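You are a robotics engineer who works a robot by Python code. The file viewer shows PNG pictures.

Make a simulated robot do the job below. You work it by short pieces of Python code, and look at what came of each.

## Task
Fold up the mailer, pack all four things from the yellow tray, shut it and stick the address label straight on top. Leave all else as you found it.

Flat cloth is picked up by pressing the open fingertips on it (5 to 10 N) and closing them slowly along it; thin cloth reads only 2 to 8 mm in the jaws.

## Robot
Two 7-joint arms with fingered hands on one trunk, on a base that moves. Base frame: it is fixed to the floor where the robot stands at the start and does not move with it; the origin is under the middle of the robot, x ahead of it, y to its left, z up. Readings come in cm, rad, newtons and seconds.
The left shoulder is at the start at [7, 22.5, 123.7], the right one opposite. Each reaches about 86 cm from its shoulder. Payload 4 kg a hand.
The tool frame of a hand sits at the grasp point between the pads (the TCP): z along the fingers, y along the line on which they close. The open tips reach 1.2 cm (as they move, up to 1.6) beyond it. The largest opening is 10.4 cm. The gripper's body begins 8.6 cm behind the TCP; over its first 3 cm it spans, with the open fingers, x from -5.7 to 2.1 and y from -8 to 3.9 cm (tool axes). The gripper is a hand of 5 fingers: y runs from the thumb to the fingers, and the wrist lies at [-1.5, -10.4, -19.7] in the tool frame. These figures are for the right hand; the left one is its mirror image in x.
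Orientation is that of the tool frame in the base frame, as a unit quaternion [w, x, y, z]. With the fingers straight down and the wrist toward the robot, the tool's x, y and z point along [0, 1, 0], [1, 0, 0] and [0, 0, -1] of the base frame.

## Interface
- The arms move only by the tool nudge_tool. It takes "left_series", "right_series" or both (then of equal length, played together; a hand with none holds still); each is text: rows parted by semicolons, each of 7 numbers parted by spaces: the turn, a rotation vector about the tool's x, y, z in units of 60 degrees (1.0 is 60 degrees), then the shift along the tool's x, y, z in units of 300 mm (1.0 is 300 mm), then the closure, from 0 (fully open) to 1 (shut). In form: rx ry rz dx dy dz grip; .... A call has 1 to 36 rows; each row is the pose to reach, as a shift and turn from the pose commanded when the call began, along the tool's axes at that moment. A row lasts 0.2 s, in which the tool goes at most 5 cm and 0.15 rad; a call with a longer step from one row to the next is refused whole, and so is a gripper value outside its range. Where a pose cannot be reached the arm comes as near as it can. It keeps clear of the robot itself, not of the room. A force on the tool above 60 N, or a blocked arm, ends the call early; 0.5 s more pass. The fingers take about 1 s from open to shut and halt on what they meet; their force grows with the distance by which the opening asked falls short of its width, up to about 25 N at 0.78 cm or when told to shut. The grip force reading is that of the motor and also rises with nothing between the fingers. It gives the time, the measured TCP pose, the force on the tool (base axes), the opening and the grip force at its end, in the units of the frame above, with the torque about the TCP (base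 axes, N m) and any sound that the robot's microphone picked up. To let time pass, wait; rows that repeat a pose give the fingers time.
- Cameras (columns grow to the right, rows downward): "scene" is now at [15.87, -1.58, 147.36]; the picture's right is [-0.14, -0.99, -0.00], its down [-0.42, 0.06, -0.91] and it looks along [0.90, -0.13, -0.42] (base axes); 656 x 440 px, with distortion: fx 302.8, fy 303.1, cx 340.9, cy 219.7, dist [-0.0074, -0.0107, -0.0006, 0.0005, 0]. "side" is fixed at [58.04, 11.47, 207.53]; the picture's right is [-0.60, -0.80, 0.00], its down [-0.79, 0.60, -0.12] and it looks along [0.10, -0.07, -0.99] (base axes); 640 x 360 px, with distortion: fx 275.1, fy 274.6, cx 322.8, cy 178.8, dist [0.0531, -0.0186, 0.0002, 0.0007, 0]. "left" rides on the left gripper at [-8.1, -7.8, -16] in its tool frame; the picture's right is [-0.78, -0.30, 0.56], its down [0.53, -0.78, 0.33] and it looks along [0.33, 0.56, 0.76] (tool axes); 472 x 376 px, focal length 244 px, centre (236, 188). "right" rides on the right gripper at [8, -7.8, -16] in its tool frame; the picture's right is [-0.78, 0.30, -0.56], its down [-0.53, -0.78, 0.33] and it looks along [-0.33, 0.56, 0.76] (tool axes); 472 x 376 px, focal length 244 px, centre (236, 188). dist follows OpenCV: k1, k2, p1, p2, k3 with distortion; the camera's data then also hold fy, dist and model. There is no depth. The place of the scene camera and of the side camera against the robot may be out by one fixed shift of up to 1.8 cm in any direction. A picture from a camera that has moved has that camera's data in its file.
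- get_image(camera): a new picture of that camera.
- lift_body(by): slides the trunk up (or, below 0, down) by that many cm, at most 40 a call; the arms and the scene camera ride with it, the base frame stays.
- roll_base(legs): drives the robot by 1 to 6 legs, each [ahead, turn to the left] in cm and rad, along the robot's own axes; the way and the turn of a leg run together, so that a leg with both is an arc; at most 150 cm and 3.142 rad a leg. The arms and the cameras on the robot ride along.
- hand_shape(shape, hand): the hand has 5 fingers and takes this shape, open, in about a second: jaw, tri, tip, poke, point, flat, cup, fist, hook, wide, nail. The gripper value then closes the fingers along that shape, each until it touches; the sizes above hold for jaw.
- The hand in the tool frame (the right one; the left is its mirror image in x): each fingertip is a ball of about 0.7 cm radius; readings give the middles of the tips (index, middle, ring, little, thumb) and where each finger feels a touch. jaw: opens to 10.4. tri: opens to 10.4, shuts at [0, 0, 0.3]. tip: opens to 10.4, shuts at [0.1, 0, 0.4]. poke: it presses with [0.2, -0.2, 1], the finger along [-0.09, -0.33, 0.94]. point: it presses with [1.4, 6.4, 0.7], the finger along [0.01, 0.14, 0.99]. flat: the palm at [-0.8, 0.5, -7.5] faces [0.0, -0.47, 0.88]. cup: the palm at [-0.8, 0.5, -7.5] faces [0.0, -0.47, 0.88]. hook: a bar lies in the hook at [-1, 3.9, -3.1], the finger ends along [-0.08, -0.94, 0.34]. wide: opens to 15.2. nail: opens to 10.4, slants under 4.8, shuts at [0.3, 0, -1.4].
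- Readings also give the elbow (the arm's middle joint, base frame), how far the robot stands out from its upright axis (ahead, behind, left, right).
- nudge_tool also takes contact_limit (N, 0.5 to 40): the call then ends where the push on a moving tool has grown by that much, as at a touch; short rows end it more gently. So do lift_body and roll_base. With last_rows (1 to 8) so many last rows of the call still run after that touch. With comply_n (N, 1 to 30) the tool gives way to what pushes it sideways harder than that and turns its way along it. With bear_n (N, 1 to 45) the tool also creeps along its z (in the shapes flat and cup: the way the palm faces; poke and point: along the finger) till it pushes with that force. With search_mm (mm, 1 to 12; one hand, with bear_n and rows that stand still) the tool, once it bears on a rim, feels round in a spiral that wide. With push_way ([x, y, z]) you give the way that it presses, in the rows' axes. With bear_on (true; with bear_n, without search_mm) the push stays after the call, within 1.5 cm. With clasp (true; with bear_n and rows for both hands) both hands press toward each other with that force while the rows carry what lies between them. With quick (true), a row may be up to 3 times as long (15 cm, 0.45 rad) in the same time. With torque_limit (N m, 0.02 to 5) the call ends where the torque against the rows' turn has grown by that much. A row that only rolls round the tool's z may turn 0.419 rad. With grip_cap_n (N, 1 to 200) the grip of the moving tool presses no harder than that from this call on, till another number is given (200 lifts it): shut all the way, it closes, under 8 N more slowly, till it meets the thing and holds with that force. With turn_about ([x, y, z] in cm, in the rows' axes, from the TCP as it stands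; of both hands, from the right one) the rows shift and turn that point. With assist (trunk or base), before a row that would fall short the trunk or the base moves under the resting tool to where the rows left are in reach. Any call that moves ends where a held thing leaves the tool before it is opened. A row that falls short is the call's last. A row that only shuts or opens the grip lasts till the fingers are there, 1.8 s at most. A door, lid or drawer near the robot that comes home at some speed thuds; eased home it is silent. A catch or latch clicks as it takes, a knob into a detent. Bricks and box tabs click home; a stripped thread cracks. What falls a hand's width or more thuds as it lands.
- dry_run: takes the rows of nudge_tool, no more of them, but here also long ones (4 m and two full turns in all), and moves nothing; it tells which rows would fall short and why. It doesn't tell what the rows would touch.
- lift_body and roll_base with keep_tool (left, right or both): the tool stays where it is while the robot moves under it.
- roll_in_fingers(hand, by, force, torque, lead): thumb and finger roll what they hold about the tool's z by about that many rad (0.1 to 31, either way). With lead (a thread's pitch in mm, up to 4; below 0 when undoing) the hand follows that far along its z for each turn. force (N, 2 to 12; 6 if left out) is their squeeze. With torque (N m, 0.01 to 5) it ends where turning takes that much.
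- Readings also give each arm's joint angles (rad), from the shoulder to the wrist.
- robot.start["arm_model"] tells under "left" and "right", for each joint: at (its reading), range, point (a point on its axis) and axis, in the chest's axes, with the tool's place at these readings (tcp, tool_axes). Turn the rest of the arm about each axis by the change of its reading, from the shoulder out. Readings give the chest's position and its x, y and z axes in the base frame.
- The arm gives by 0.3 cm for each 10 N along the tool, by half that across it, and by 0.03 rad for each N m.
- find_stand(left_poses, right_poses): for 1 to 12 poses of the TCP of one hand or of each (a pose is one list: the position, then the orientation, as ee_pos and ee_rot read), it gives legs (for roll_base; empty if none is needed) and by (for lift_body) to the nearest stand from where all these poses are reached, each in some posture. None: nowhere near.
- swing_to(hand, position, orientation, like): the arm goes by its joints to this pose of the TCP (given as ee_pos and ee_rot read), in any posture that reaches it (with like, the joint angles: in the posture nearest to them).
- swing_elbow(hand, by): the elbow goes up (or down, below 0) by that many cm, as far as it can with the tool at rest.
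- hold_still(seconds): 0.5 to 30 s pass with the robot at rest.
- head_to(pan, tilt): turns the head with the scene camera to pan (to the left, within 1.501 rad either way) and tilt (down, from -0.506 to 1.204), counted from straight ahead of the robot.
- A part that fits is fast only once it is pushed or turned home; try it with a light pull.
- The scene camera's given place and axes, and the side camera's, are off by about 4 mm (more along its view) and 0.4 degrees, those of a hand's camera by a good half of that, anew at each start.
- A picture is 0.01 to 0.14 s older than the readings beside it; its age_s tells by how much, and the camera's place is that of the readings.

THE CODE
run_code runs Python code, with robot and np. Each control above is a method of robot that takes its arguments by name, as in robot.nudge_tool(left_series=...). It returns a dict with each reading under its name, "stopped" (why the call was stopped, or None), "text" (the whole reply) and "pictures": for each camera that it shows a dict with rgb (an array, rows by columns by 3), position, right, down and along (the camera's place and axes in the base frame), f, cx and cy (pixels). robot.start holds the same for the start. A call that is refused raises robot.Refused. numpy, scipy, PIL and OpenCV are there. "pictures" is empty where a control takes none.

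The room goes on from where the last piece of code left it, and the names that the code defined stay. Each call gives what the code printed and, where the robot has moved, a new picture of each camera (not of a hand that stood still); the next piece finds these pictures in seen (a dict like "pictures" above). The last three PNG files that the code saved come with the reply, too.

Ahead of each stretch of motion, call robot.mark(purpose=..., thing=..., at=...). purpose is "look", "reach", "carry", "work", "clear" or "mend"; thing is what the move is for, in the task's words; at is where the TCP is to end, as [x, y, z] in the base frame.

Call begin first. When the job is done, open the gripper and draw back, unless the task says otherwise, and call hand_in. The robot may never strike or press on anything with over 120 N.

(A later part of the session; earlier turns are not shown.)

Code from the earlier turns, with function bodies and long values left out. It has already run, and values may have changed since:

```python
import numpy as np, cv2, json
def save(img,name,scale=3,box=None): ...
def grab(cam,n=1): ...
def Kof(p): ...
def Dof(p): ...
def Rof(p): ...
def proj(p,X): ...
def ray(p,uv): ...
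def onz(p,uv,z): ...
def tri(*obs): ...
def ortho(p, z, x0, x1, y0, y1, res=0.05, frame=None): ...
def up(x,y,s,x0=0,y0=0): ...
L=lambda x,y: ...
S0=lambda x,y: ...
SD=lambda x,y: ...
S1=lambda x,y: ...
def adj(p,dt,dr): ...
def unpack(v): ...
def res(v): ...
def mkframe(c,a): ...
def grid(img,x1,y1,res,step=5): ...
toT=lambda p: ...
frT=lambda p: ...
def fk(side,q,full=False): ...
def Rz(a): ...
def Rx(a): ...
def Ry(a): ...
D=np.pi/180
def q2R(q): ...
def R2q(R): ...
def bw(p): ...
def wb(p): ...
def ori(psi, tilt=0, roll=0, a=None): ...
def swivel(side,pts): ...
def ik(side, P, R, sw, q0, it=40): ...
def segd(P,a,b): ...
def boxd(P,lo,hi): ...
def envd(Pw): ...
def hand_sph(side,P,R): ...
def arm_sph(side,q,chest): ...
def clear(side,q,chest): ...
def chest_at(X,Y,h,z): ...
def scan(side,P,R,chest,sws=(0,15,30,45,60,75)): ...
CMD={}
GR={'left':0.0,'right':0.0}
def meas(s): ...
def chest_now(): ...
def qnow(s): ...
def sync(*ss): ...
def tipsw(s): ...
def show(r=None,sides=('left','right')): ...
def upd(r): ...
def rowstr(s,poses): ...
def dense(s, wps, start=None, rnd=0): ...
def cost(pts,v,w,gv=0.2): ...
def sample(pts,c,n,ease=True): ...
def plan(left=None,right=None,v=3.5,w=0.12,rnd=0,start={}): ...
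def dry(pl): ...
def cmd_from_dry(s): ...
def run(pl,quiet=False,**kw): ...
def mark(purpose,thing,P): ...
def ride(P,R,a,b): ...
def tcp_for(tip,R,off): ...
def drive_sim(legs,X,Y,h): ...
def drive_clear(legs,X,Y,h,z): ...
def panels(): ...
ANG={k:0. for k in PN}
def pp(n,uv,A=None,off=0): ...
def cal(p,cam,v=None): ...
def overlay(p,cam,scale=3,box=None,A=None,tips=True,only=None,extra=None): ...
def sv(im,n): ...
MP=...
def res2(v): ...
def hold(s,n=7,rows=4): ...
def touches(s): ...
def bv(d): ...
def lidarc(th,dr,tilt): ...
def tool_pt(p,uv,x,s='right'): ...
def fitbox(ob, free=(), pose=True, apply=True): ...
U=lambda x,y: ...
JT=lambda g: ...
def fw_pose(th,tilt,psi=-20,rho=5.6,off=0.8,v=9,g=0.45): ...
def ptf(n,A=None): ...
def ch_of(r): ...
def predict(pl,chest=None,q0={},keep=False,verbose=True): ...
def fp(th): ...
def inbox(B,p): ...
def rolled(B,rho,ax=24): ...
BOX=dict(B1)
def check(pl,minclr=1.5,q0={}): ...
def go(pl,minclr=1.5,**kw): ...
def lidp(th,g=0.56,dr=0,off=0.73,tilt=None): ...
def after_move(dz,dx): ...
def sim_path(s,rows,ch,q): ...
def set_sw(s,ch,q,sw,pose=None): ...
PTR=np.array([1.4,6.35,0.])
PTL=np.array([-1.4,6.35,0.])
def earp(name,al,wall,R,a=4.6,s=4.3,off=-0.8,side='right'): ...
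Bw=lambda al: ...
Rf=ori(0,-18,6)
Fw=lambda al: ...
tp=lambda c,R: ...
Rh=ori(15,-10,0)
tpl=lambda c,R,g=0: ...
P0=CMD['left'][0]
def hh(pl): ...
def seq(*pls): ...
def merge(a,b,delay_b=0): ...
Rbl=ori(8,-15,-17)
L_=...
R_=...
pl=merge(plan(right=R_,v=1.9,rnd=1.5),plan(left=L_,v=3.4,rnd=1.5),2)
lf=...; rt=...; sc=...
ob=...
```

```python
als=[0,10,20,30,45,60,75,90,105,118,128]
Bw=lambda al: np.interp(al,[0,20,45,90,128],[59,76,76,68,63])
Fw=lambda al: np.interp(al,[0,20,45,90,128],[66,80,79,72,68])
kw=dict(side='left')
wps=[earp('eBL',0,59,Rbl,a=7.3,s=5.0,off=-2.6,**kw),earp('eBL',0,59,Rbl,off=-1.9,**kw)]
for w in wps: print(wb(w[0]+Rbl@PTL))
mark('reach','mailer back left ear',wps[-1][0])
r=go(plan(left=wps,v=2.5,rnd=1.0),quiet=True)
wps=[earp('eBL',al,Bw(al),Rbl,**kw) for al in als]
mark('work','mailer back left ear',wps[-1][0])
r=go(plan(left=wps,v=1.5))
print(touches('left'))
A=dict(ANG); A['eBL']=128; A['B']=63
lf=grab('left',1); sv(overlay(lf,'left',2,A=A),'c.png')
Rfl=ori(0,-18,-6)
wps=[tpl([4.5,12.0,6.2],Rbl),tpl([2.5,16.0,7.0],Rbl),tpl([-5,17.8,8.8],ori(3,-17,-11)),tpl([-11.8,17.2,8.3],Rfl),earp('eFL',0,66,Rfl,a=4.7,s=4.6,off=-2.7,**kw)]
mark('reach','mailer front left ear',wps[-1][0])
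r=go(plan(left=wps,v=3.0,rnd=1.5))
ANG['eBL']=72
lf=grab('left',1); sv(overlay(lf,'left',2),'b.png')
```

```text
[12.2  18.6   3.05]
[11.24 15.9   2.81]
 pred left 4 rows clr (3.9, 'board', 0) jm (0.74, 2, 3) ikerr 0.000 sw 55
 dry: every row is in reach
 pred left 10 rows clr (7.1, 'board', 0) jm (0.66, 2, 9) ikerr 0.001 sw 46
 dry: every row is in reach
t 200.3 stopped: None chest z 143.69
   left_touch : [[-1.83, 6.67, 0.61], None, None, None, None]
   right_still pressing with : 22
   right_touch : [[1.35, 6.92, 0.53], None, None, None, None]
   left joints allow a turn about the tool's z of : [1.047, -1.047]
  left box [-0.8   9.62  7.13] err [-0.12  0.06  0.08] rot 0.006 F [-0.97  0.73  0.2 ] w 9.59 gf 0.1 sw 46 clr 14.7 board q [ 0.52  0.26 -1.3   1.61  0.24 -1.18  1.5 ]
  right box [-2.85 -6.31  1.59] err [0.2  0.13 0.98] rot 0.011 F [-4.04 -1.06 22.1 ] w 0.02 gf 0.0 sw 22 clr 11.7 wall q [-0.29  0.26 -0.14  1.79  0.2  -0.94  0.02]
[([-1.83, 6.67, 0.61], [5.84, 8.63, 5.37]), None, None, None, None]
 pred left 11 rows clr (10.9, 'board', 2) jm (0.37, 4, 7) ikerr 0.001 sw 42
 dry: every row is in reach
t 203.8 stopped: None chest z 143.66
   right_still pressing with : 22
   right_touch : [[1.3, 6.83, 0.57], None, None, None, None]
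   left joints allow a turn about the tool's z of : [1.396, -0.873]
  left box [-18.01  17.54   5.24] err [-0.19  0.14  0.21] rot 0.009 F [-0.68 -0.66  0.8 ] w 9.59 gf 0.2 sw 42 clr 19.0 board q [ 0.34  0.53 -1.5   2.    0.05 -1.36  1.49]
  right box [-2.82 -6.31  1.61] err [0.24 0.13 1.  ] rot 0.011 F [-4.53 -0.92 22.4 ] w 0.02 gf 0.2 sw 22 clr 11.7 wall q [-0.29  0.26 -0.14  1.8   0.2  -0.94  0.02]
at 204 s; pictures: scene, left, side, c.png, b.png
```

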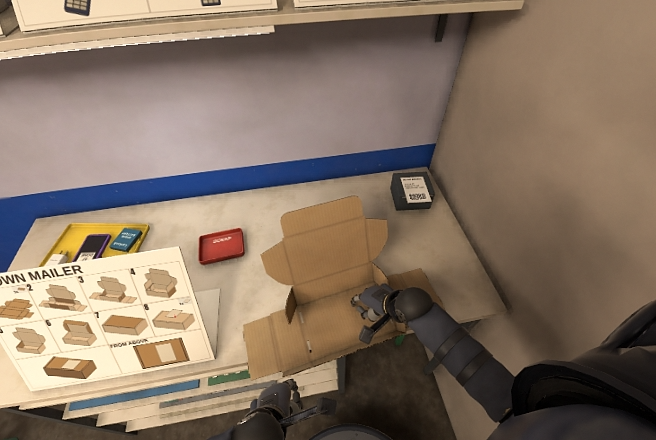

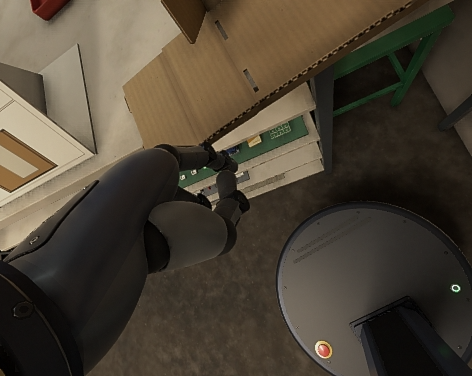

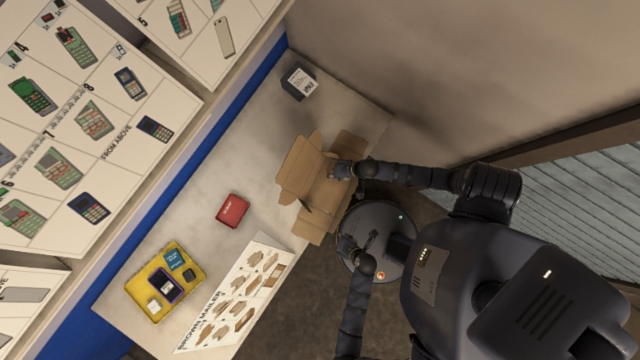

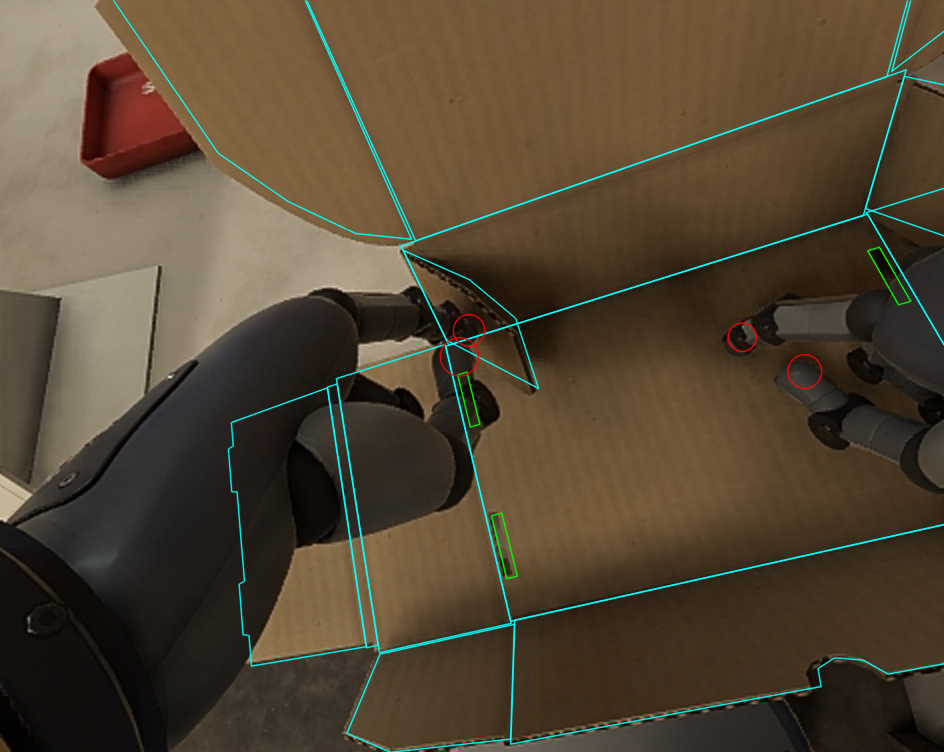

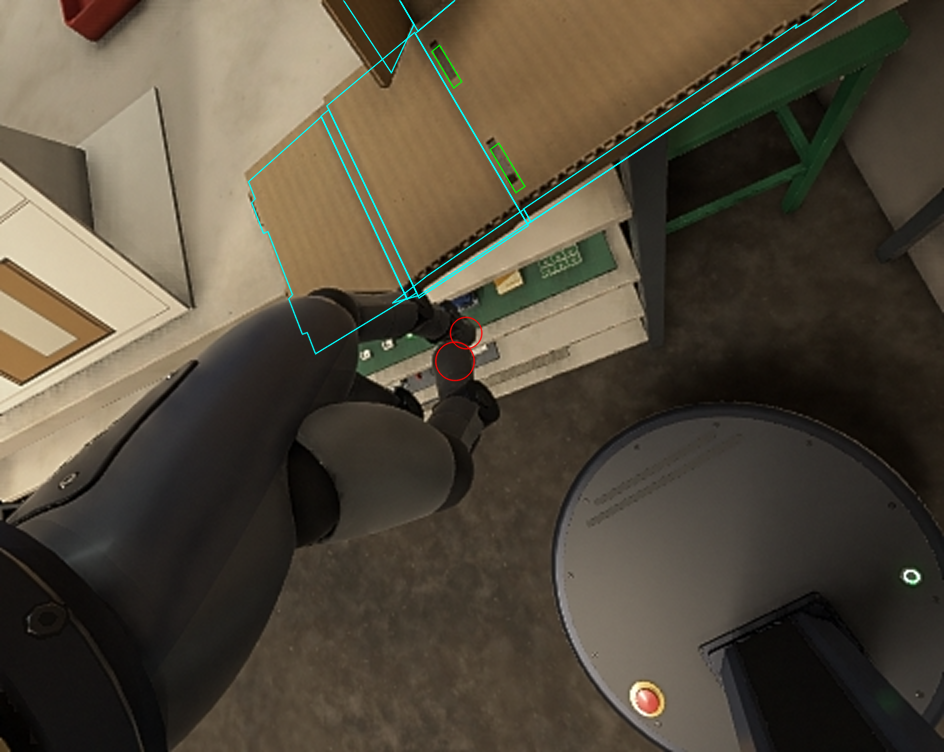

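```python
BOX['c']=bw([0.25,0,0])
wps=[earp('eFL',al,Fw(al),Rfl,s=4.6,off=np.interp(al,[0,60,90],[-1.4,-1.0,-0.8]),side='left') for al in als]
pl=plan(left=wps,v=1.5); hh(pl)
mark('work','mailer front left ear',wps[-1][0])
r=go(pl)
print(touches('left'))
A=dict(ANG); A['eFL']=128
lf=grab('left',2); sv(overlay(lf,'left',2,A=A),'c.png')
rt=grab('right',2); sv(overlay(rt,'right',2,A=A),'b.png')
sc=grab('scene',2); sv(overlay(sc,'scene',4,(200,150,500,400),A=A),'a.png')
```

```text
hand-hand (4.9, 10, (np.int64(5), np.int64(5)))
 pred left 11 rows clr (15.5, 'board', 5) jm (0.53, 4, 0) ikerr 0.001 sw 42
 dry: every row is in reach
t 207.2 stopped: None chest z 143.71
   left_touch : [[-1.75, 5.9, 0.32], None, None, None, None]
   right_still pressing with : 22
   right_touch : [[1.32, 6.92, 0.5], None, None, None, None]
   left joints allow a turn about the tool's z of : [1.222, -0.873]
  left box [-11.43  10.6    7.92] err [-0.04  0.11  0.19] rot 0.009 F [-0.48  0.81  1.2 ] w 9.59 gf 0.1 sw 42 clr 19.7 board q [ 0.47  0.28 -1.44  1.83  0.2  -1.46  1.43]
  right box [-3.04 -6.3   1.61] err [0.27 0.14 1.  ] rot 0.011 F [-3.26  0.   21.3 ] w 9.59 gf 0.0 sw 22 clr 11.7 wall q [-0.29  0.26 -0.14  1.79  0.2  -0.94  0.02]
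[([-1.75, 5.9, 0.32], [-5.85, 8.87, 5.97]), None, None, None, None]
at 207 s; pictures: scene, right, left, side, c.png, b.png, a.png
```

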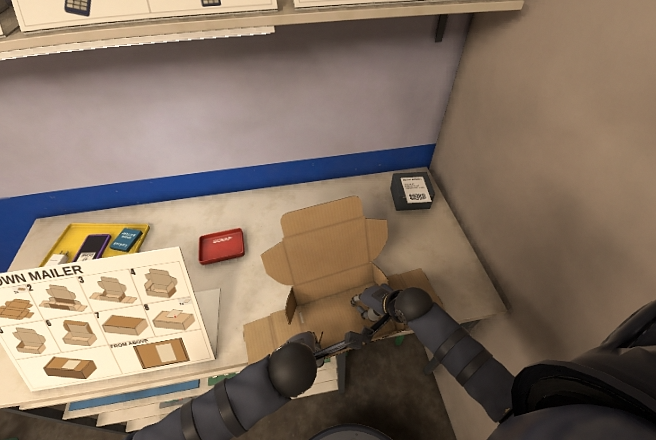

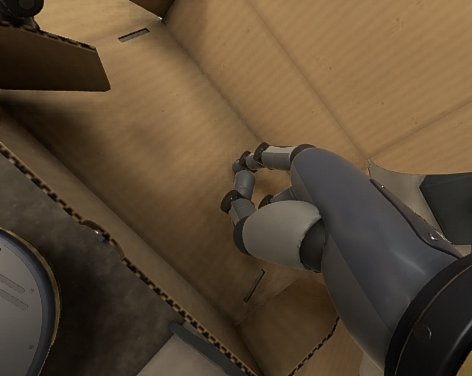

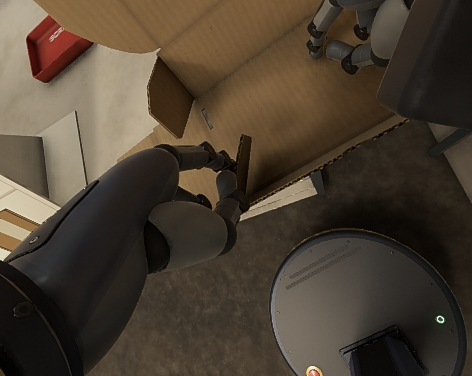

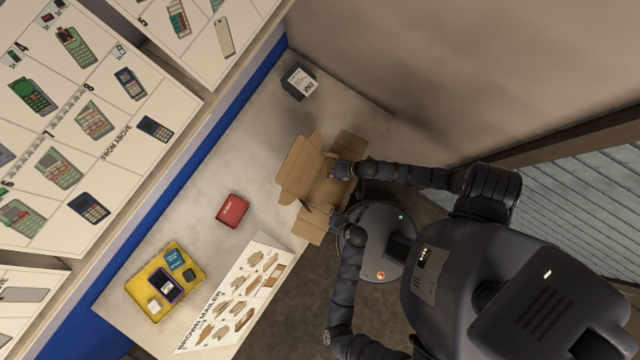

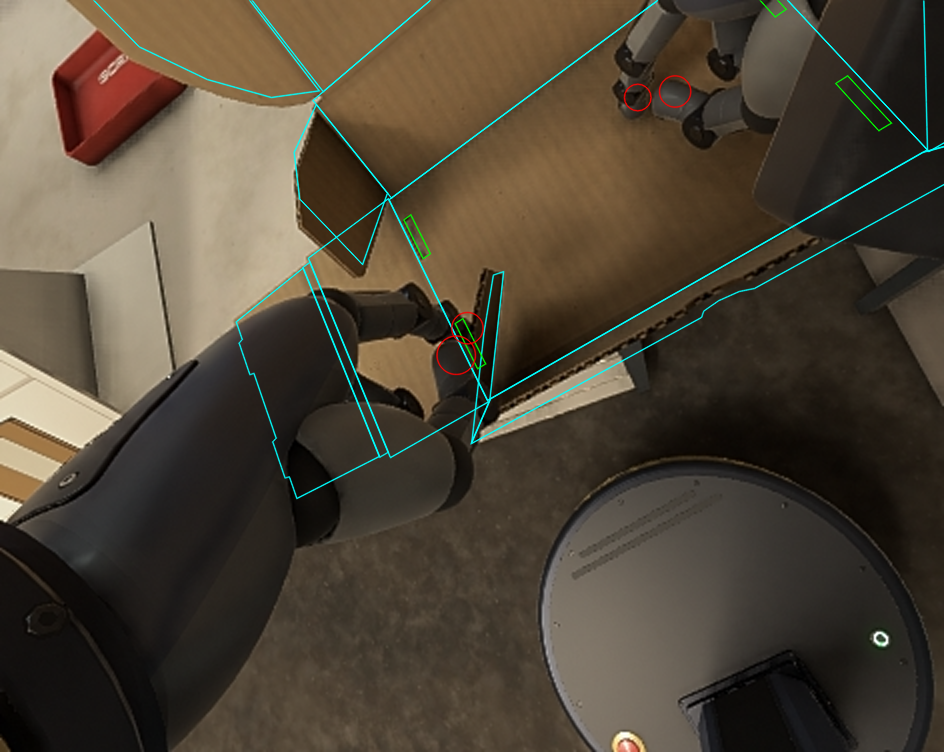

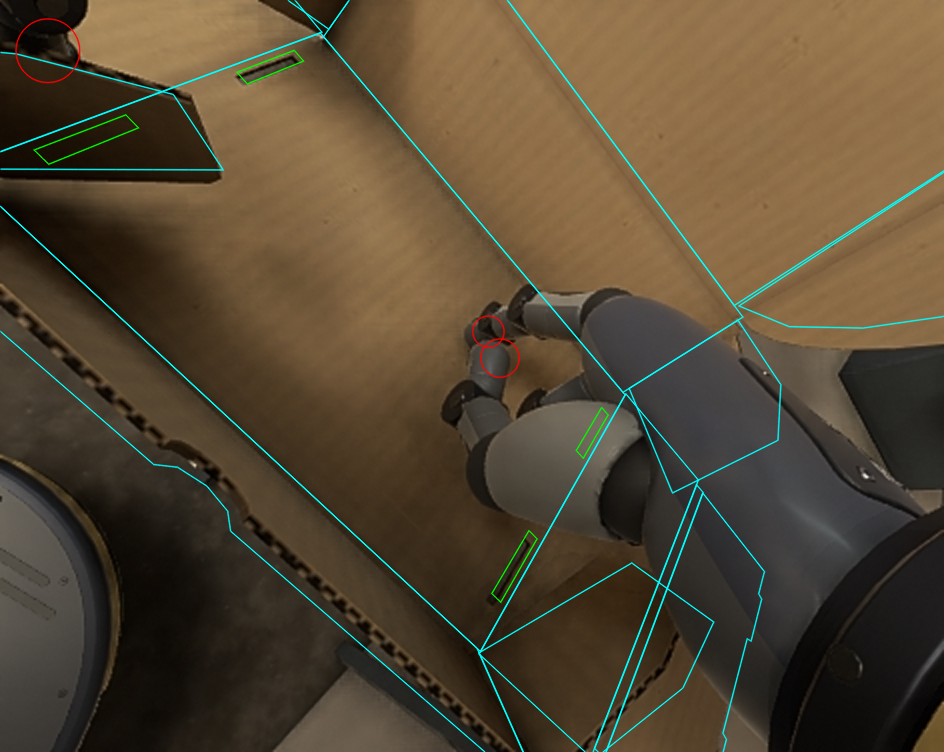

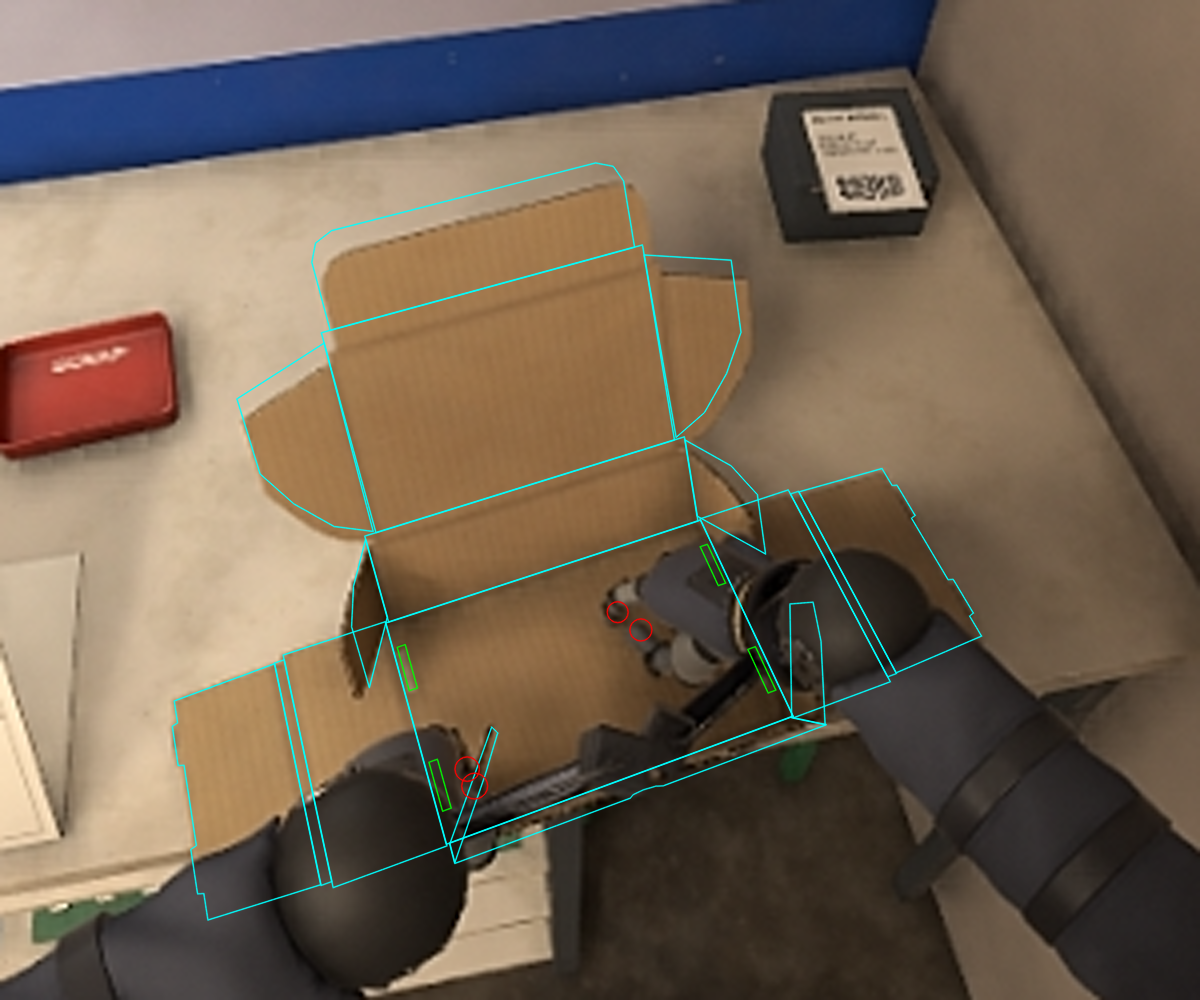

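```python
BOX['c']=bw([-0.2,0,0]); ANG.update(B=67,F=70,eFL=70,eBL=70,eFR=70,eBR=72)
def sideA(S,t1,t2):
    A=dict(ANG); A['o'+S]=t1; A['s'+S]=t2/2; A['i'+S]=t2/2; return A
def flap_pose(S,t1,t2,tilt,g,roll=35,uv=(-4.8,23.6),gap=0.0):
    sg=1 if S=='L' else -1
    c=pp('i'+S,(uv[0],sg*uv[1]),sideA(S,t1,t2),-(0.8+gap))[0]
    R=ori(-90*sg,tilt,roll*sg)
    return (tcp_for(c,R,JT(g)),R,g)
Rp=ori(-90,55,35)
th=lambda c,R,g:(tcp_for(c,R,JT(g)),R,g)
pre=th([-9.0,28.5,-1.5],Rp,0.0)
under=th([-4.9,23.7,-1.4],Rp,0.4)
W1=[tpl([-7,14.5,7.8],ori(-8,-14,-4)),tpl([-9.5,21,9.5],ori(-45,15,12)),pre]
pl1=plan(left=W1,v=3.5,w=0.13,rnd=2)
for a in pl1['left']: print(wb(a[0]+a[1]@PTL),wb(a[0]+a[1]@JT(0)),toT(a[0]+a[1]@np.array([1.5,-10.4,-19.7])))
q=predict(pl1); dry(pl1)
W2=[under]+[flap_pose('L',a,b,t,g) for a,b,t,g in [(0,0,55,.4),(12,12,54,.4),(22,18,50,.5),(30,18,42,.8),(32,18,40,1),(45,20,25,1),(52,30,8,1),(52,48,-8,1),(45,68,-17,1),(36,86,-22,1)]]
pl2=plan(left=W2,start={'left':pre},v=2)
q2=predict(pl2,q0=q)
for w in W2: print(wb(w[0]),toT(w[0]+w[1]@JT(w[2])))
```

```text
[-5.54 10.36  6.36] [-17.36  12.13   9.59] [ 44.98  -5.58 114.74]
[-6.38 12.77  7.2 ] [-18.16  15.28  10.08] [ 43.36  -3.   115.32]
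[-7.04 14.92  7.95] [-18.7   18.46  10.12] [ 41.36  -0.37 115.43]
[-7.23 15.83  8.3 ] [-18.65  20.49   9.44] [ 39.56   1.37 114.71]
[-7.5  16.77  8.61] [-18.49  22.47   8.79] [ 37.91   3.24 113.88]
[-7.86 17.73  8.89] [-18.24  24.43   8.16] [ 36.37   5.26 112.94]
[-8.31 18.71  9.14] [-17.9   26.38   7.54] [ 34.93   7.43 111.87]
[-8.82 19.75  9.33] [-17.48  28.29   6.97] [ 33.68   9.7  110.74]
[-9.35 20.69  9.43] [-16.94  29.99   6.39] [ 32.66  11.93 109.5 ]
[-9.5  20.77  9.5 ] [-16.05  30.39   5.28] [ 32.17  14.04 107.3 ]
[-9.54 20.58  9.46] [-15.02  30.29   4.07] [ 32.15  15.81 104.77]
[-9.62 20.48  9.37] [-13.94  30.11   2.9 ] [ 32.43  17.51 102.1 ]
[-9.74 20.46  9.22] [-12.83  29.86   1.77] [33.02 19.09 99.32]
[-9.91 20.53  9.01] [-11.67  29.53   0.69] [33.93 20.57 96.4 ]
[-10.07  20.66   8.73] [-10.52  29.12  -0.3 ] [35.13 21.84 93.51]
[-10.21  20.84   8.42] [-9.53 28.73 -1.1 ] [36.38 22.76 91.06]
[-10.29  20.95   8.23] [-9.  28.5 -1.5] [37.15 23.21 89.72]
 pred left 17 rows clr (11.2, 'board', 16) jmargin (0.16, 7, 16) ikerr 0.001 sw 125 [ 0.45  0.63 -1.83  1.03 -2.48 -1.25  2.84]
 dry: every row is in reach
 pred left 19 rows clr (7.7, 'table', 3) jmargin (-0.28, 5, 18) ikerr 0.001 sw 14 [ 0.04  0.22 -0.93  1.87 -3.15  1.15  2.16]
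[-5.04 21.64  1.9 ] [54.48  4.13 83.6 ]
[-4.94 21.54  2.6 ] [54.6   4.04 84.3 ]
[-4.94 21.24  6.11] [54.63  3.8  87.85]
[-4.94 20.46  8.03] [54.77  2.92 90.32]
[-4.94 20.42  8.16] [54.89  2.09 91.79]
[-4.94 20.92  7.8 ] [54.93  1.86 92.14]
[-4.94 18.79  9.8 ] [55.22 -0.1  94.29]
[-4.94 16.71 10.83] [55.51 -2.04 95.52]
[-4.94 15.14 10.87] [55.73 -3.53 95.78]
[-4.94 14.71 10.08] [55.8  -3.95 95.11]
[-4.94 14.74  8.96] [55.79 -3.93 94.06]
at 207 s; pictures: scene, side
```

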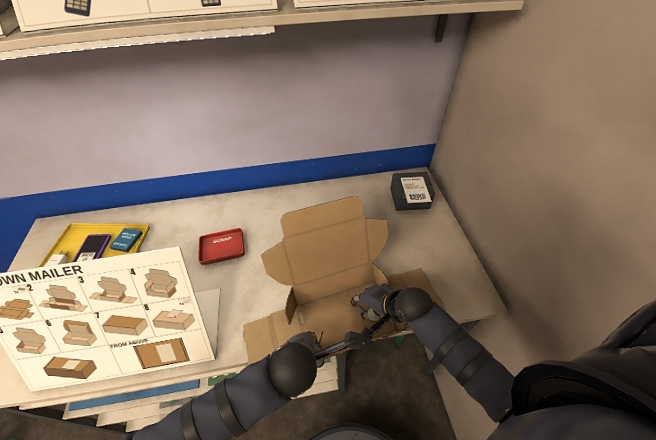

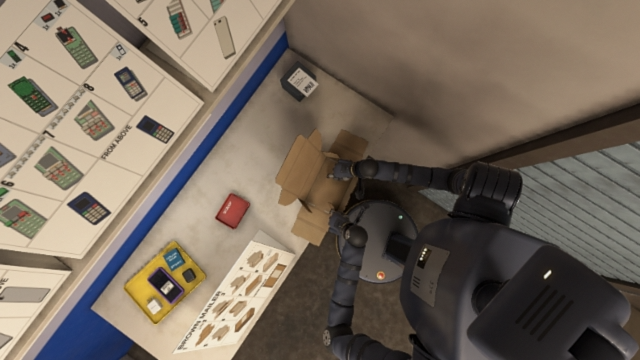

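```python
ch=chest_now()
def scan2(s,P,R,ch,sws=(15,30,45,60,80)):
    out=[]
    for sw in sws:
        best=None
        for q5 in (0,-1.2,1.2):
          for q7 in (0,1.5,-1.5):
            q0=qnow(s).copy(); q0[4]=q5; q0[5]=-1.0; q0[6]=q7
            q,e=ik(s,ch[1].T@(P-ch[0]),ch[1].T@R,sw*D,q0)
            if e<5e-3:
                if q[5]>0: q[4]+=np.pi; q[6]+=np.pi; q[5]*=-1; q,e=ik(s,ch[1].T@(P-ch[0]),ch[1].T@R,sw*D,q)
                q[[4,6]]=(q[[4,6]]+np.pi)%(2*np.pi)-np.pi; best=q; break
          if best is not None: break
        out.append(f'{sw}:'+(str(np.round(best,1).tolist()) if best is not None else 'x'))
    return ' '.join(out)
for dz in (0,-14):
    c2=(ch[0]+[0,0,dz],ch[1]); print('dz',dz)
    for roll in (15,35,60):
        print(' roll',roll)
        for a,b,t in [(0,0,55),(45,20,25),(36,86,-22)]:
            w=flap_pose('L',a,b,t,0.7,roll); print('   ',t,scan2('left',w[0],w[1],c2,(20,45,70)))
```

```text
dz 0
 roll 15
    55 20:[0.2, 0.1, -0.1, 0.6, 1.9, -1.6, -2.5] 45:[0.2, 0.3, -0.6, 0.6, 2.3, -1.4, -2.6] 70:[0.3, 0.4, -1.0, 0.6, 2.7, -1.4, -2.7]
    25 20:[-0.1, 0.3, -0.4, 1.7, 1.3, -1.1, -1.6] 45:[0.1, 0.5, -0.7, 1.7, 1.5, -0.8, -1.5] 70:[0.4, 0.7, -1.2, 1.7, 1.8, -0.4, -1.6]
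    -22 20:[0.2, 0.1, -0.9, 1.7, 0.3, -1.4, -0.8] 45:[0.5, 0.3, -1.3, 1.7, 0.5, -1.3, -0.5] 70:[0.9, 0.3, -1.7, 1.7, 0.6, -1.1, -0.2]
 roll 35
    55 20:[-0.0, 0.1, -0.1, 0.8, 2.1, -1.4, -2.8] 45:[0.0, 0.3, -0.5, 0.8, 2.5, -1.3, -2.9] 70:[0.2, 0.4, -1.0, 0.8, 3.0, -1.2, -3.0]
    25 20:[-0.3, 0.3, -0.4, 1.8, 1.4, -0.7, -2.0] 45:[-0.1, 0.6, -0.8, 1.8, 1.6, -0.4, -1.9] 70:[0.3, 0.8, -1.3, 1.8, 3.0, -0.1, -3.0]
    -22 20:[0.1, 0.2, -1.1, 1.8, -0.0, -1.1, -0.8] 45:[0.5, 0.4, -1.4, 1.8, 0.1, -1.1, -0.4] 70:[0.8, 0.3, -1.8, 1.8, 0.2, -1.1, -0.1]
 roll 60
    55 20:[-0.1, 0.1, -0.3, 0.7, 2.6, -1.4, 3.0] 45:[0.0, 0.2, -0.7, 0.7, 3.1, -1.3, 2.8] 70:[0.1, 0.3, -1.2, 0.7, -2.8, -1.3, 2.7]
    25 20:[-0.3, 0.4, -0.6, 1.7, 2.4, -0.3, 3.0] 45:[-0.1, 0.6, -1.0, 1.7, -2.6, -0.3, 1.9] 70:[0.3, 0.7, -1.5, 1.7, -1.9, -0.6, 1.5]
    -22 20:[0.1, 0.4, -1.2, 1.8, -0.5, -0.8, -0.7] 45:[0.4, 0.4, -1.6, 1.8, -0.5, -0.9, -0.3] 70:[0.8, 0.3, -2.0, 1.8, -0.5, -1.1, 0.1]
dz -14
 roll 15
    55 20:[-0.1, 0.2, -0.1, 1.5, 1.9, -1.4, -1.9] 45:[-0.0, 0.5, -0.4, 1.5, 2.2, -1.2, -2.1] 70:[0.2, 0.7, -0.9, 1.5, 2.7, -1.0, -2.3]
    25 20:[-0.0, 0.3, -0.3, 2.1, 1.2, -1.3, -1.2] 45:[0.2, 0.6, -0.6, 2.1, 1.3, -0.9, -1.0] 70:[0.6, 0.9, -1.1, 2.1, 1.4, -0.5, -0.9]
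    -22 20:[0.4, 0.1, -0.9, 2.0, 0.4, -1.8, -0.7] 45:[0.7, 0.3, -1.2, 2.0, 0.6, -1.6, -0.4] 70:[1.0, 0.3, -1.5, 2.0, 0.8, -1.4, -0.1]
 roll 35
    55 20:[-0.3, 0.2, -0.0, 1.6, 2.0, -1.2, -2.3] 45:[-0.2, 0.5, -0.4, 1.6, 2.4, -0.9, -2.5] 70:[-0.0, 0.7, -0.8, 1.6, 3.0, -0.8, -2.9]
    25 20:[-0.2, 0.3, -0.3, 2.2, 1.0, -0.9, -1.4] 45:[-0.0, 0.7, -0.7, 2.2, 1.0, -0.6, -1.1] 70:[0.4, 0.9, -1.2, 2.2, 0.5, -0.3, -0.4]
    -22 20:[0.2, 0.2, -1.0, 2.2, 0.1, -1.6, -0.9] 45:[0.6, 0.3, -1.3, 2.2, 0.3, -1.5, -0.5] 70:[1.0, 0.4, -1.7, 2.2, 0.4, -1.4, -0.1]
 roll 60
    55 20:[-0.4, 0.2, -0.2, 1.6, 2.5, -0.9, -3.0] 45:[-0.3, 0.5, -0.6, 1.6, 3.1, -0.8, 2.9] 70:[-0.0, 0.7, -1.1, 1.6, -2.6, -0.9, 2.5]
    25 20:[-0.4, 0.4, -0.5, 2.2, 1.1, -0.3, -1.8] 45:[-0.1, 0.7, -0.9, 2.2, -0.8, -0.2, 0.3] 70:[0.4, 0.9, -1.5, 2.2, -1.2, -0.5, 0.9]
    -22 20:[0.1, 0.4, -1.1, 2.2, -0.3, -1.2, -0.9] 45:[0.5, 0.5, -1.5, 2.2, -0.3, -1.3, -0.5] 70:[0.9, 0.4, -1.9, 2.2, -0.2, -1.4, -0.1]
at 207 s; pictures: none, as the robot has not moved
```

```python
RO=22
Rp=ori(-90,54,RO)
pre=th([-7.2,29.3,-1.6],Rp,0.0)
under=th([-4.9,23.7,-1.45],Rp,0.4)
W1=[tpl([-6.5,14,8.2],ori(-20,-14,0)),tpl([-7,17.5,11],ori(-75,-2,8)),tpl([-7,20,10.5],ori(-90,25,15)),pre]
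pl1=plan(left=W1,v=3.5,w=0.14,rnd=2)
q=qnow('left')
for a in pl1['left']:
    q,e=ik('left',ch[1].T@(a[0]-ch[0]),ch[1].T@a[1],None,q)
    print(wb(a[0]+a[1]@PTL),wb(a[0]+a[1]@JT(0)),np.round(q,1),round(swivel('left',fk('left',q,True)[2])/D))
q=predict(pl1); dry(pl1)
W2=[under]+[flap_pose('L',a,b,t,g,RO) for a,b,t,g in [(0,0,54,.4),(12,12,53,.4),(22,18,50,.5),(30,18,42,.8),(32,18,40,1),(45,20,25,1),(52,30,8,1),(52,48,-8,1),(45,68,-17,1),(36,86,-22,1)]]
pl2=plan(left=W2,start={'left':pre},v=2)
q2=predict(pl2,q0=q)
```

```text
[-5.26  9.82  6.27] [-17.03  11.81   9.56] [ 0.5  0.3 -1.5  1.9  0.2 -1.4  1.4] 44
[-5.61 11.19  6.93] [-17.18  14.36  10.  ] [ 0.5  0.4 -1.5  1.9  0.2 -1.4  1.3] 48
[-6.11 12.84  7.69] [-17.28  17.35  10.54] [ 0.6  0.5 -1.5  2.   0.2 -1.4  1.2] 53
[-6.41 14.    8.31] [-17.01  19.84  10.92] [ 0.6  0.5 -1.6  2.   0.2 -1.3  1.1] 57
[-6.31 14.27  8.75] [-16.16  21.44  10.96] [ 0.6  0.6 -1.6  2.   0.3 -1.2  1. ] 62
[-6.26 14.56  9.15] [-15.18  22.94  11.  ] [ 0.7  0.6 -1.6  2.1  0.3 -1.1  0.9] 66
[-6.28 14.91  9.55] [-14.13  24.38  11.03] [ 0.7  0.7 -1.6  2.1  0.3 -1.   0.8] 71
[-6.4  15.35  9.92] [-12.97  25.77  11.08] [ 0.8  0.7 -1.7  2.1  0.4 -0.9  0.6] 76
[-6.54 15.88 10.28] [-11.77  27.07  11.15] [ 0.8  0.7 -1.7  2.1  0.4 -0.8  0.5] 82
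[-6.73 16.52 10.61] [-10.51  28.29  11.23] [ 0.9  0.8 -1.8  2.   0.5 -0.7  0.4] 87
[-6.94 17.24 10.87] [-9.22 29.4  11.3 ] [ 1.   0.8 -1.8  2.   0.6 -0.6  0.2] 93
[-6.97 17.81 10.95] [-8.29 30.11 10.33] [ 1.   0.8 -1.9  2.   0.6 -0.4  0.1] 98
[-6.96 18.34 10.86] [-7.51 30.54  8.83] [ 1.   0.9 -2.   1.9  0.7 -0.1 -0. ] 105
[-6.96 18.97 10.74] [-6.71 30.88  7.36] [ 1.1  0.8 -2.1  1.8  0.7  0.1 -0.1] 115
[-7.01 19.69 10.57] [-5.91 31.12  5.92] [ 1.1  0.8 -2.2  1.7  0.7  0.4 -0.1] 123
[-7.23 20.21 10.19] [-5.87 30.97  4.23] [ 1.   0.8 -2.2  1.5  0.6  0.6 -0.1] 126
[-7.61 20.61  9.65] [-6.3  30.55  2.38] [ 0.9  0.8 -2.2  1.4  0.6  0.8 -0.1] 129
[-8.02 21.09  9.05] [-6.71 30.05  0.61] [ 0.8  0.7 -2.1  1.2  0.7  1.  -0.1] 131
[-8.39 21.56  8.49] [-7.03 29.57 -0.85] [ 0.7  0.6 -2.1  1.   0.7  1.2 -0.1] 133
[-8.59 21.83  8.18] [-7.2 29.3 -1.6] [ 0.7  0.6 -2.1  0.9  0.7  1.3 -0.1] 134
 pred left 20 rows clr (8.4, 'table', 19) jmargin (0.34, 3, 14) ikerr 0.001 sw 134 [ 0.65  0.57 -2.08  0.93  0.68  1.3  -0.06]
 dry: every row is in reach
 pred left 19 rows clr (5.6, 'table', 2) jmargin (0.49, 3, 0) ikerr 0.001 sw 53 [ 0.6   0.36 -1.45  1.81  0.4  -1.19 -0.39]
at 207 s; pictures: scene, side
```

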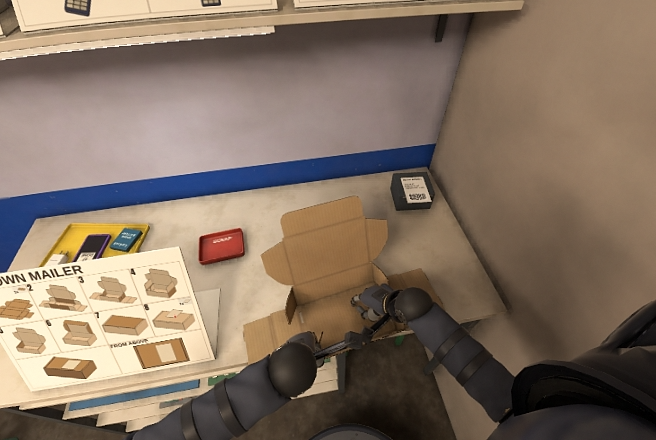

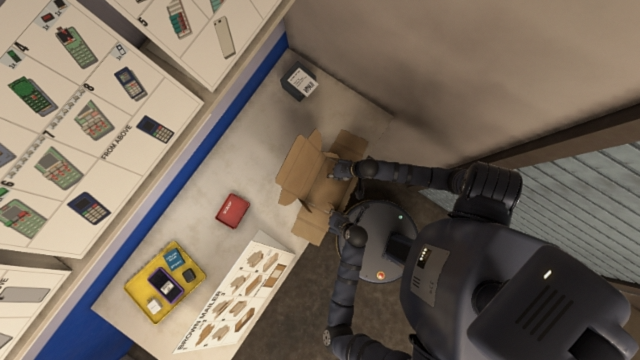

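```python
mark('reach','mailer left side wall',pre[0])
r=go(pl1)
r=upd(robot.hand_shape(shape='jaw',hand='left')); GR['left']=0; show(r)
lf=grab('left',2); sv(overlay(lf,'left',2,extra=[[frT([56.5,-30,85]),frT([56.5,30,85])]]),'c.png')
rt=grab('right',2); sv(overlay(rt,'right',2),'b.png')
sc=grab('scene',2); sv(overlay(sc,'scene',4,(150,200,450,440)),'a.png')
```

```text
pred left 20 rows clr (8.4, 'table', 19) jm (0.34, 3, 14) ikerr 0.001 sw 134
 dry: every row is in reach
t 211.8 stopped: None chest z 143.73
   right_still pressing with : 22
   right_touch : [[1.28, 6.87, 0.5], None, None, None, None]
   left joints allow a turn about the tool's z of : [2.269, -2.618]
  left box [-7.51 25.9   3.37] err [-0.22 -0.09  0.02] rot 0.006 F [0.59 0.26 0.  ] w 9.59 gf 0.1 sw 131 clr 8.8 table q [ 0.62  0.59 -2.01  0.95  0.62  1.29 -0.04]
  right box [-2.88 -6.3   1.6 ] err [0.23 0.14 0.99] rot 0.011 F [-2.61 -1.13 22.2 ] w 0.0 gf 0.3 sw 22 clr 11.7 wall q [-0.29  0.26 -0.14  1.8   0.2  -0.94  0.02]
t 212.7 stopped: None chest z 143.64
   right_still pressing with : 22
   right_touch : [[1.23, 6.8, 0.36], None, None, None, None]
  left box [-7.38 26.08  3.42] err [-0.09  0.09  0.07] rot 0.008 F [0.41 0.35 0.3 ] w 9.16 gf 0.1 sw 131 clr 8.7 table q [ 0.62  0.59 -2.01  0.95  0.62  1.28 -0.04]
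  right box [-2.87 -6.22  1.53] err [0.24 0.22 0.92] rot 0.009 F [-1.21 -0.16 20.6 ] w 9.6 gf 0.1 sw 22 clr 11.6 wall q [-0.29  0.26 -0.14  1.79  0.2  -0.94  0.02]
at 213 s; pictures: scene, left, side, c.png, b.png, a.png
```

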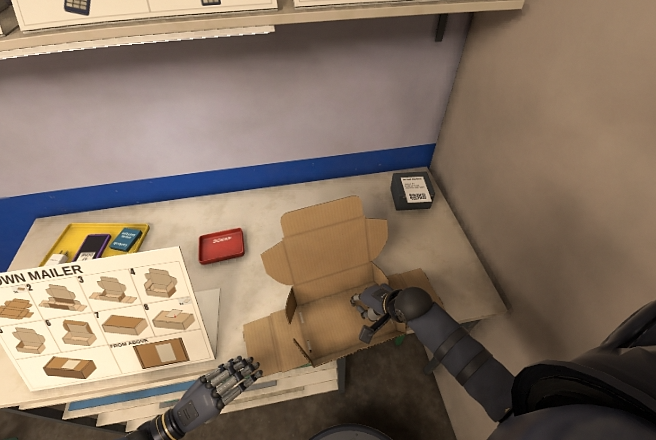

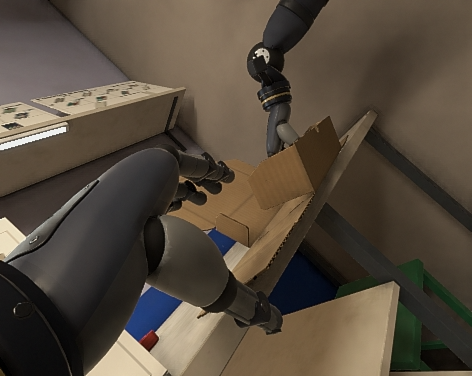

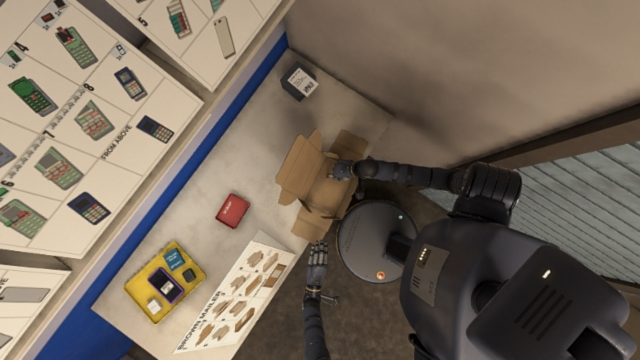

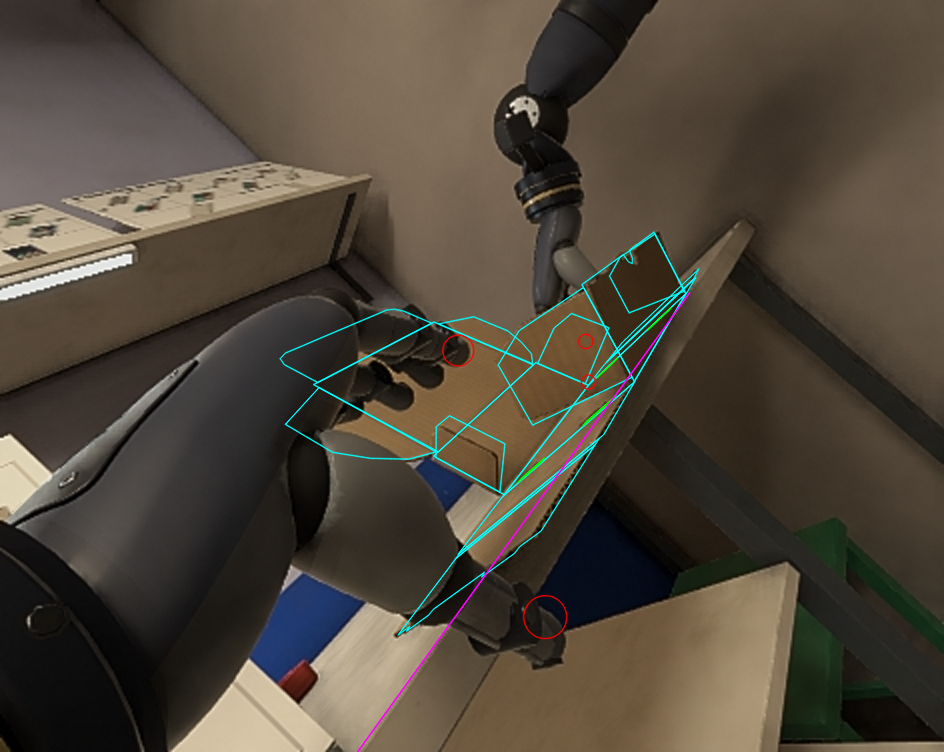

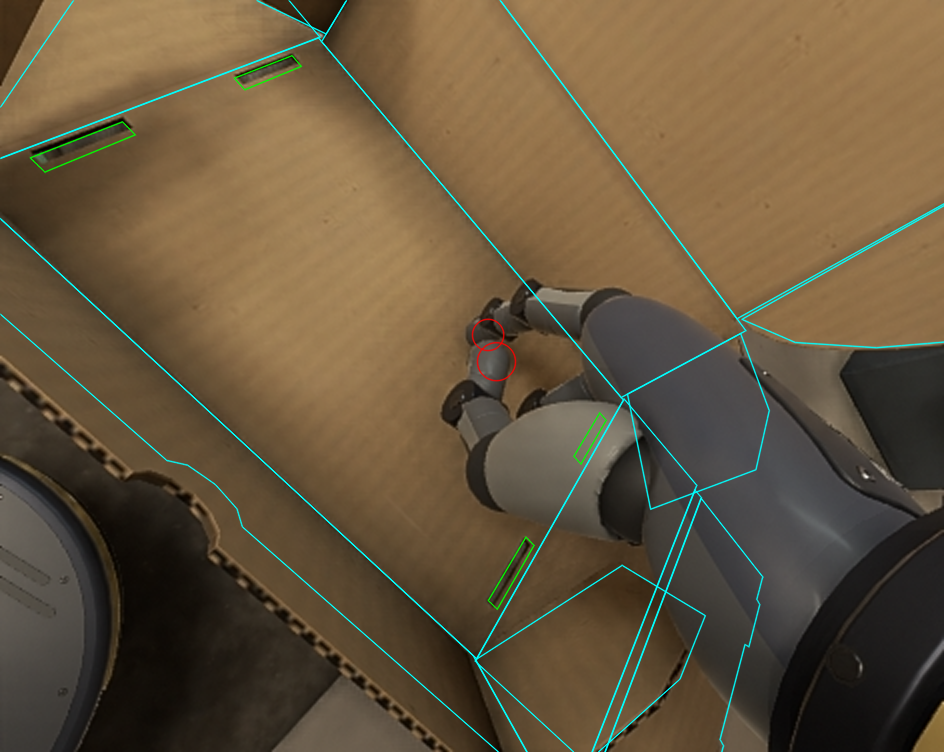

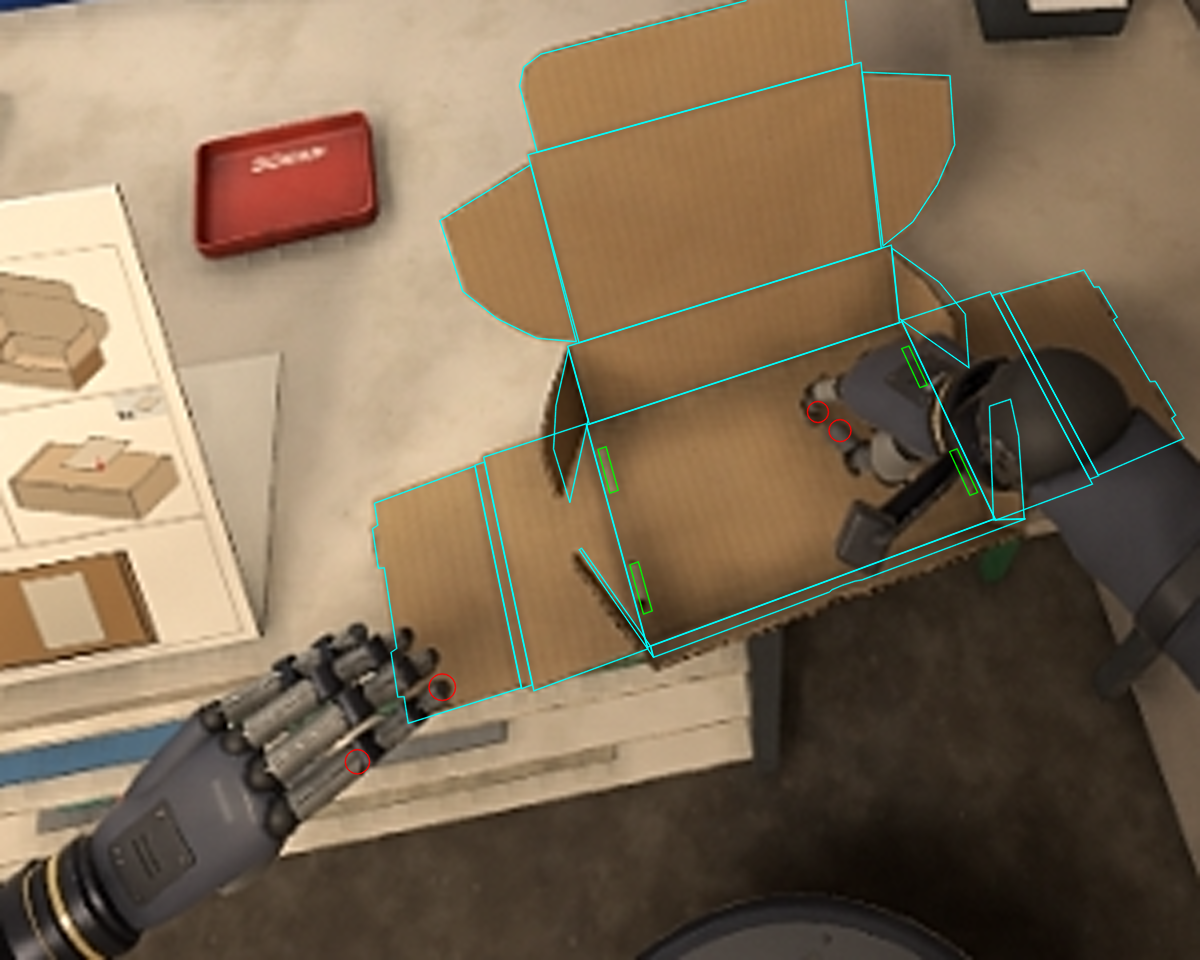

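```python
ANG.update(F=66,eBL=66,eFL=68)
mark('reach','mailer left side wall',under[0])
r=go(plan(left=[under],v=2.0),contact_limit=6,grip_cap_n=200)
print(touches('left'))
if not r['stopped']:
    W2=[flap_pose('L',a,b,t,g,RO) for a,b,t,g in [(0,0,54,.4),(12,12,53,.4),(22,18,50,.45),(30,18,43,.6)]]
    mark('work','mailer left side wall',W2[-1][0])
    r=go(plan(left=W2,v=1.8)); print(touches('left'))
A=sideA('L',30,18)
lf=grab('left',2); sv(overlay(lf,'left',2,A=A),'c.png')
sc=grab('scene',2); sv(overlay(sc,'scene',4,(150,200,450,440),A=A),'a.png')
```

```text
pred left 3 rows clr (5.1, 'table', 2) jm (0.56, 3, 0) ikerr 0.000 sw 122
 dry: every row is in reach
t 215.4 stopped: None chest z 143.64
   right_still pressing with : 22
   right_touch : [[1.34, 6.84, 0.42], None, None, None, None]
   left joints allow a turn about the tool's z of : [2.269, -2.618]
  left box [-5.11 21.63  1.98] err [-0.11  0.02  0.15] rot 0.005 F [-0.32 -0.62  0.7 ] w 6.16 gf 0.1 sw 121 clr 5.4 table q [ 0.6   0.45 -1.98  0.81  0.63  1.26 -0.  ]
  right box [-2.87 -6.27  1.4 ] err [0.23 0.17 0.79] rot 0.010 F [-2.78 -0.81 20.4 ] w 9.6 gf 0.0 sw 22 clr 11.5 wall q [-0.29  0.26 -0.14  1.8   0.2  -0.94  0.02]
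None
 pred left 7 rows clr (5.4, 'table', 0) jm (0.59, 3, 6) ikerr 0.000 sw 112
 dry: every row is in reach
t 217.3 stopped: None chest z 143.76
   left_touch : [None, None, None, None, [-0.05, -2.59, 0.3]]
   right_still pressing with : 22
   right_touch : [[1.26, 6.78, 0.54], None, None, None, None]
   left joints allow a turn about the tool's z of : [1.92, -2.443]
  left box [-5.14 19.76  9.02] err [-0.24  0.06  0.12] rot 0.011 F [-0.31  0.5   0.1 ] w 4.4 gf 0.1 sw 112 clr 11.1 board q [ 0.81  0.71 -1.98  1.46  0.67  0.74 -0.17]
  right box [-2.87 -6.32  1.52] err [0.23 0.12 0.91] rot 0.014 F [-1.76 -1.23 22.7 ] w 0.01 gf 0.1 sw 22 clr 11.6 wall q [-0.29  0.26 -0.14  1.79  0.2  -0.93  0.02]
[None, None, None, None, ([-0.05, -2.59, 0.3], [-5.08, 21.44, 7.03])]
at 218 s; pictures: scene, left, side, c.png, a.png
```

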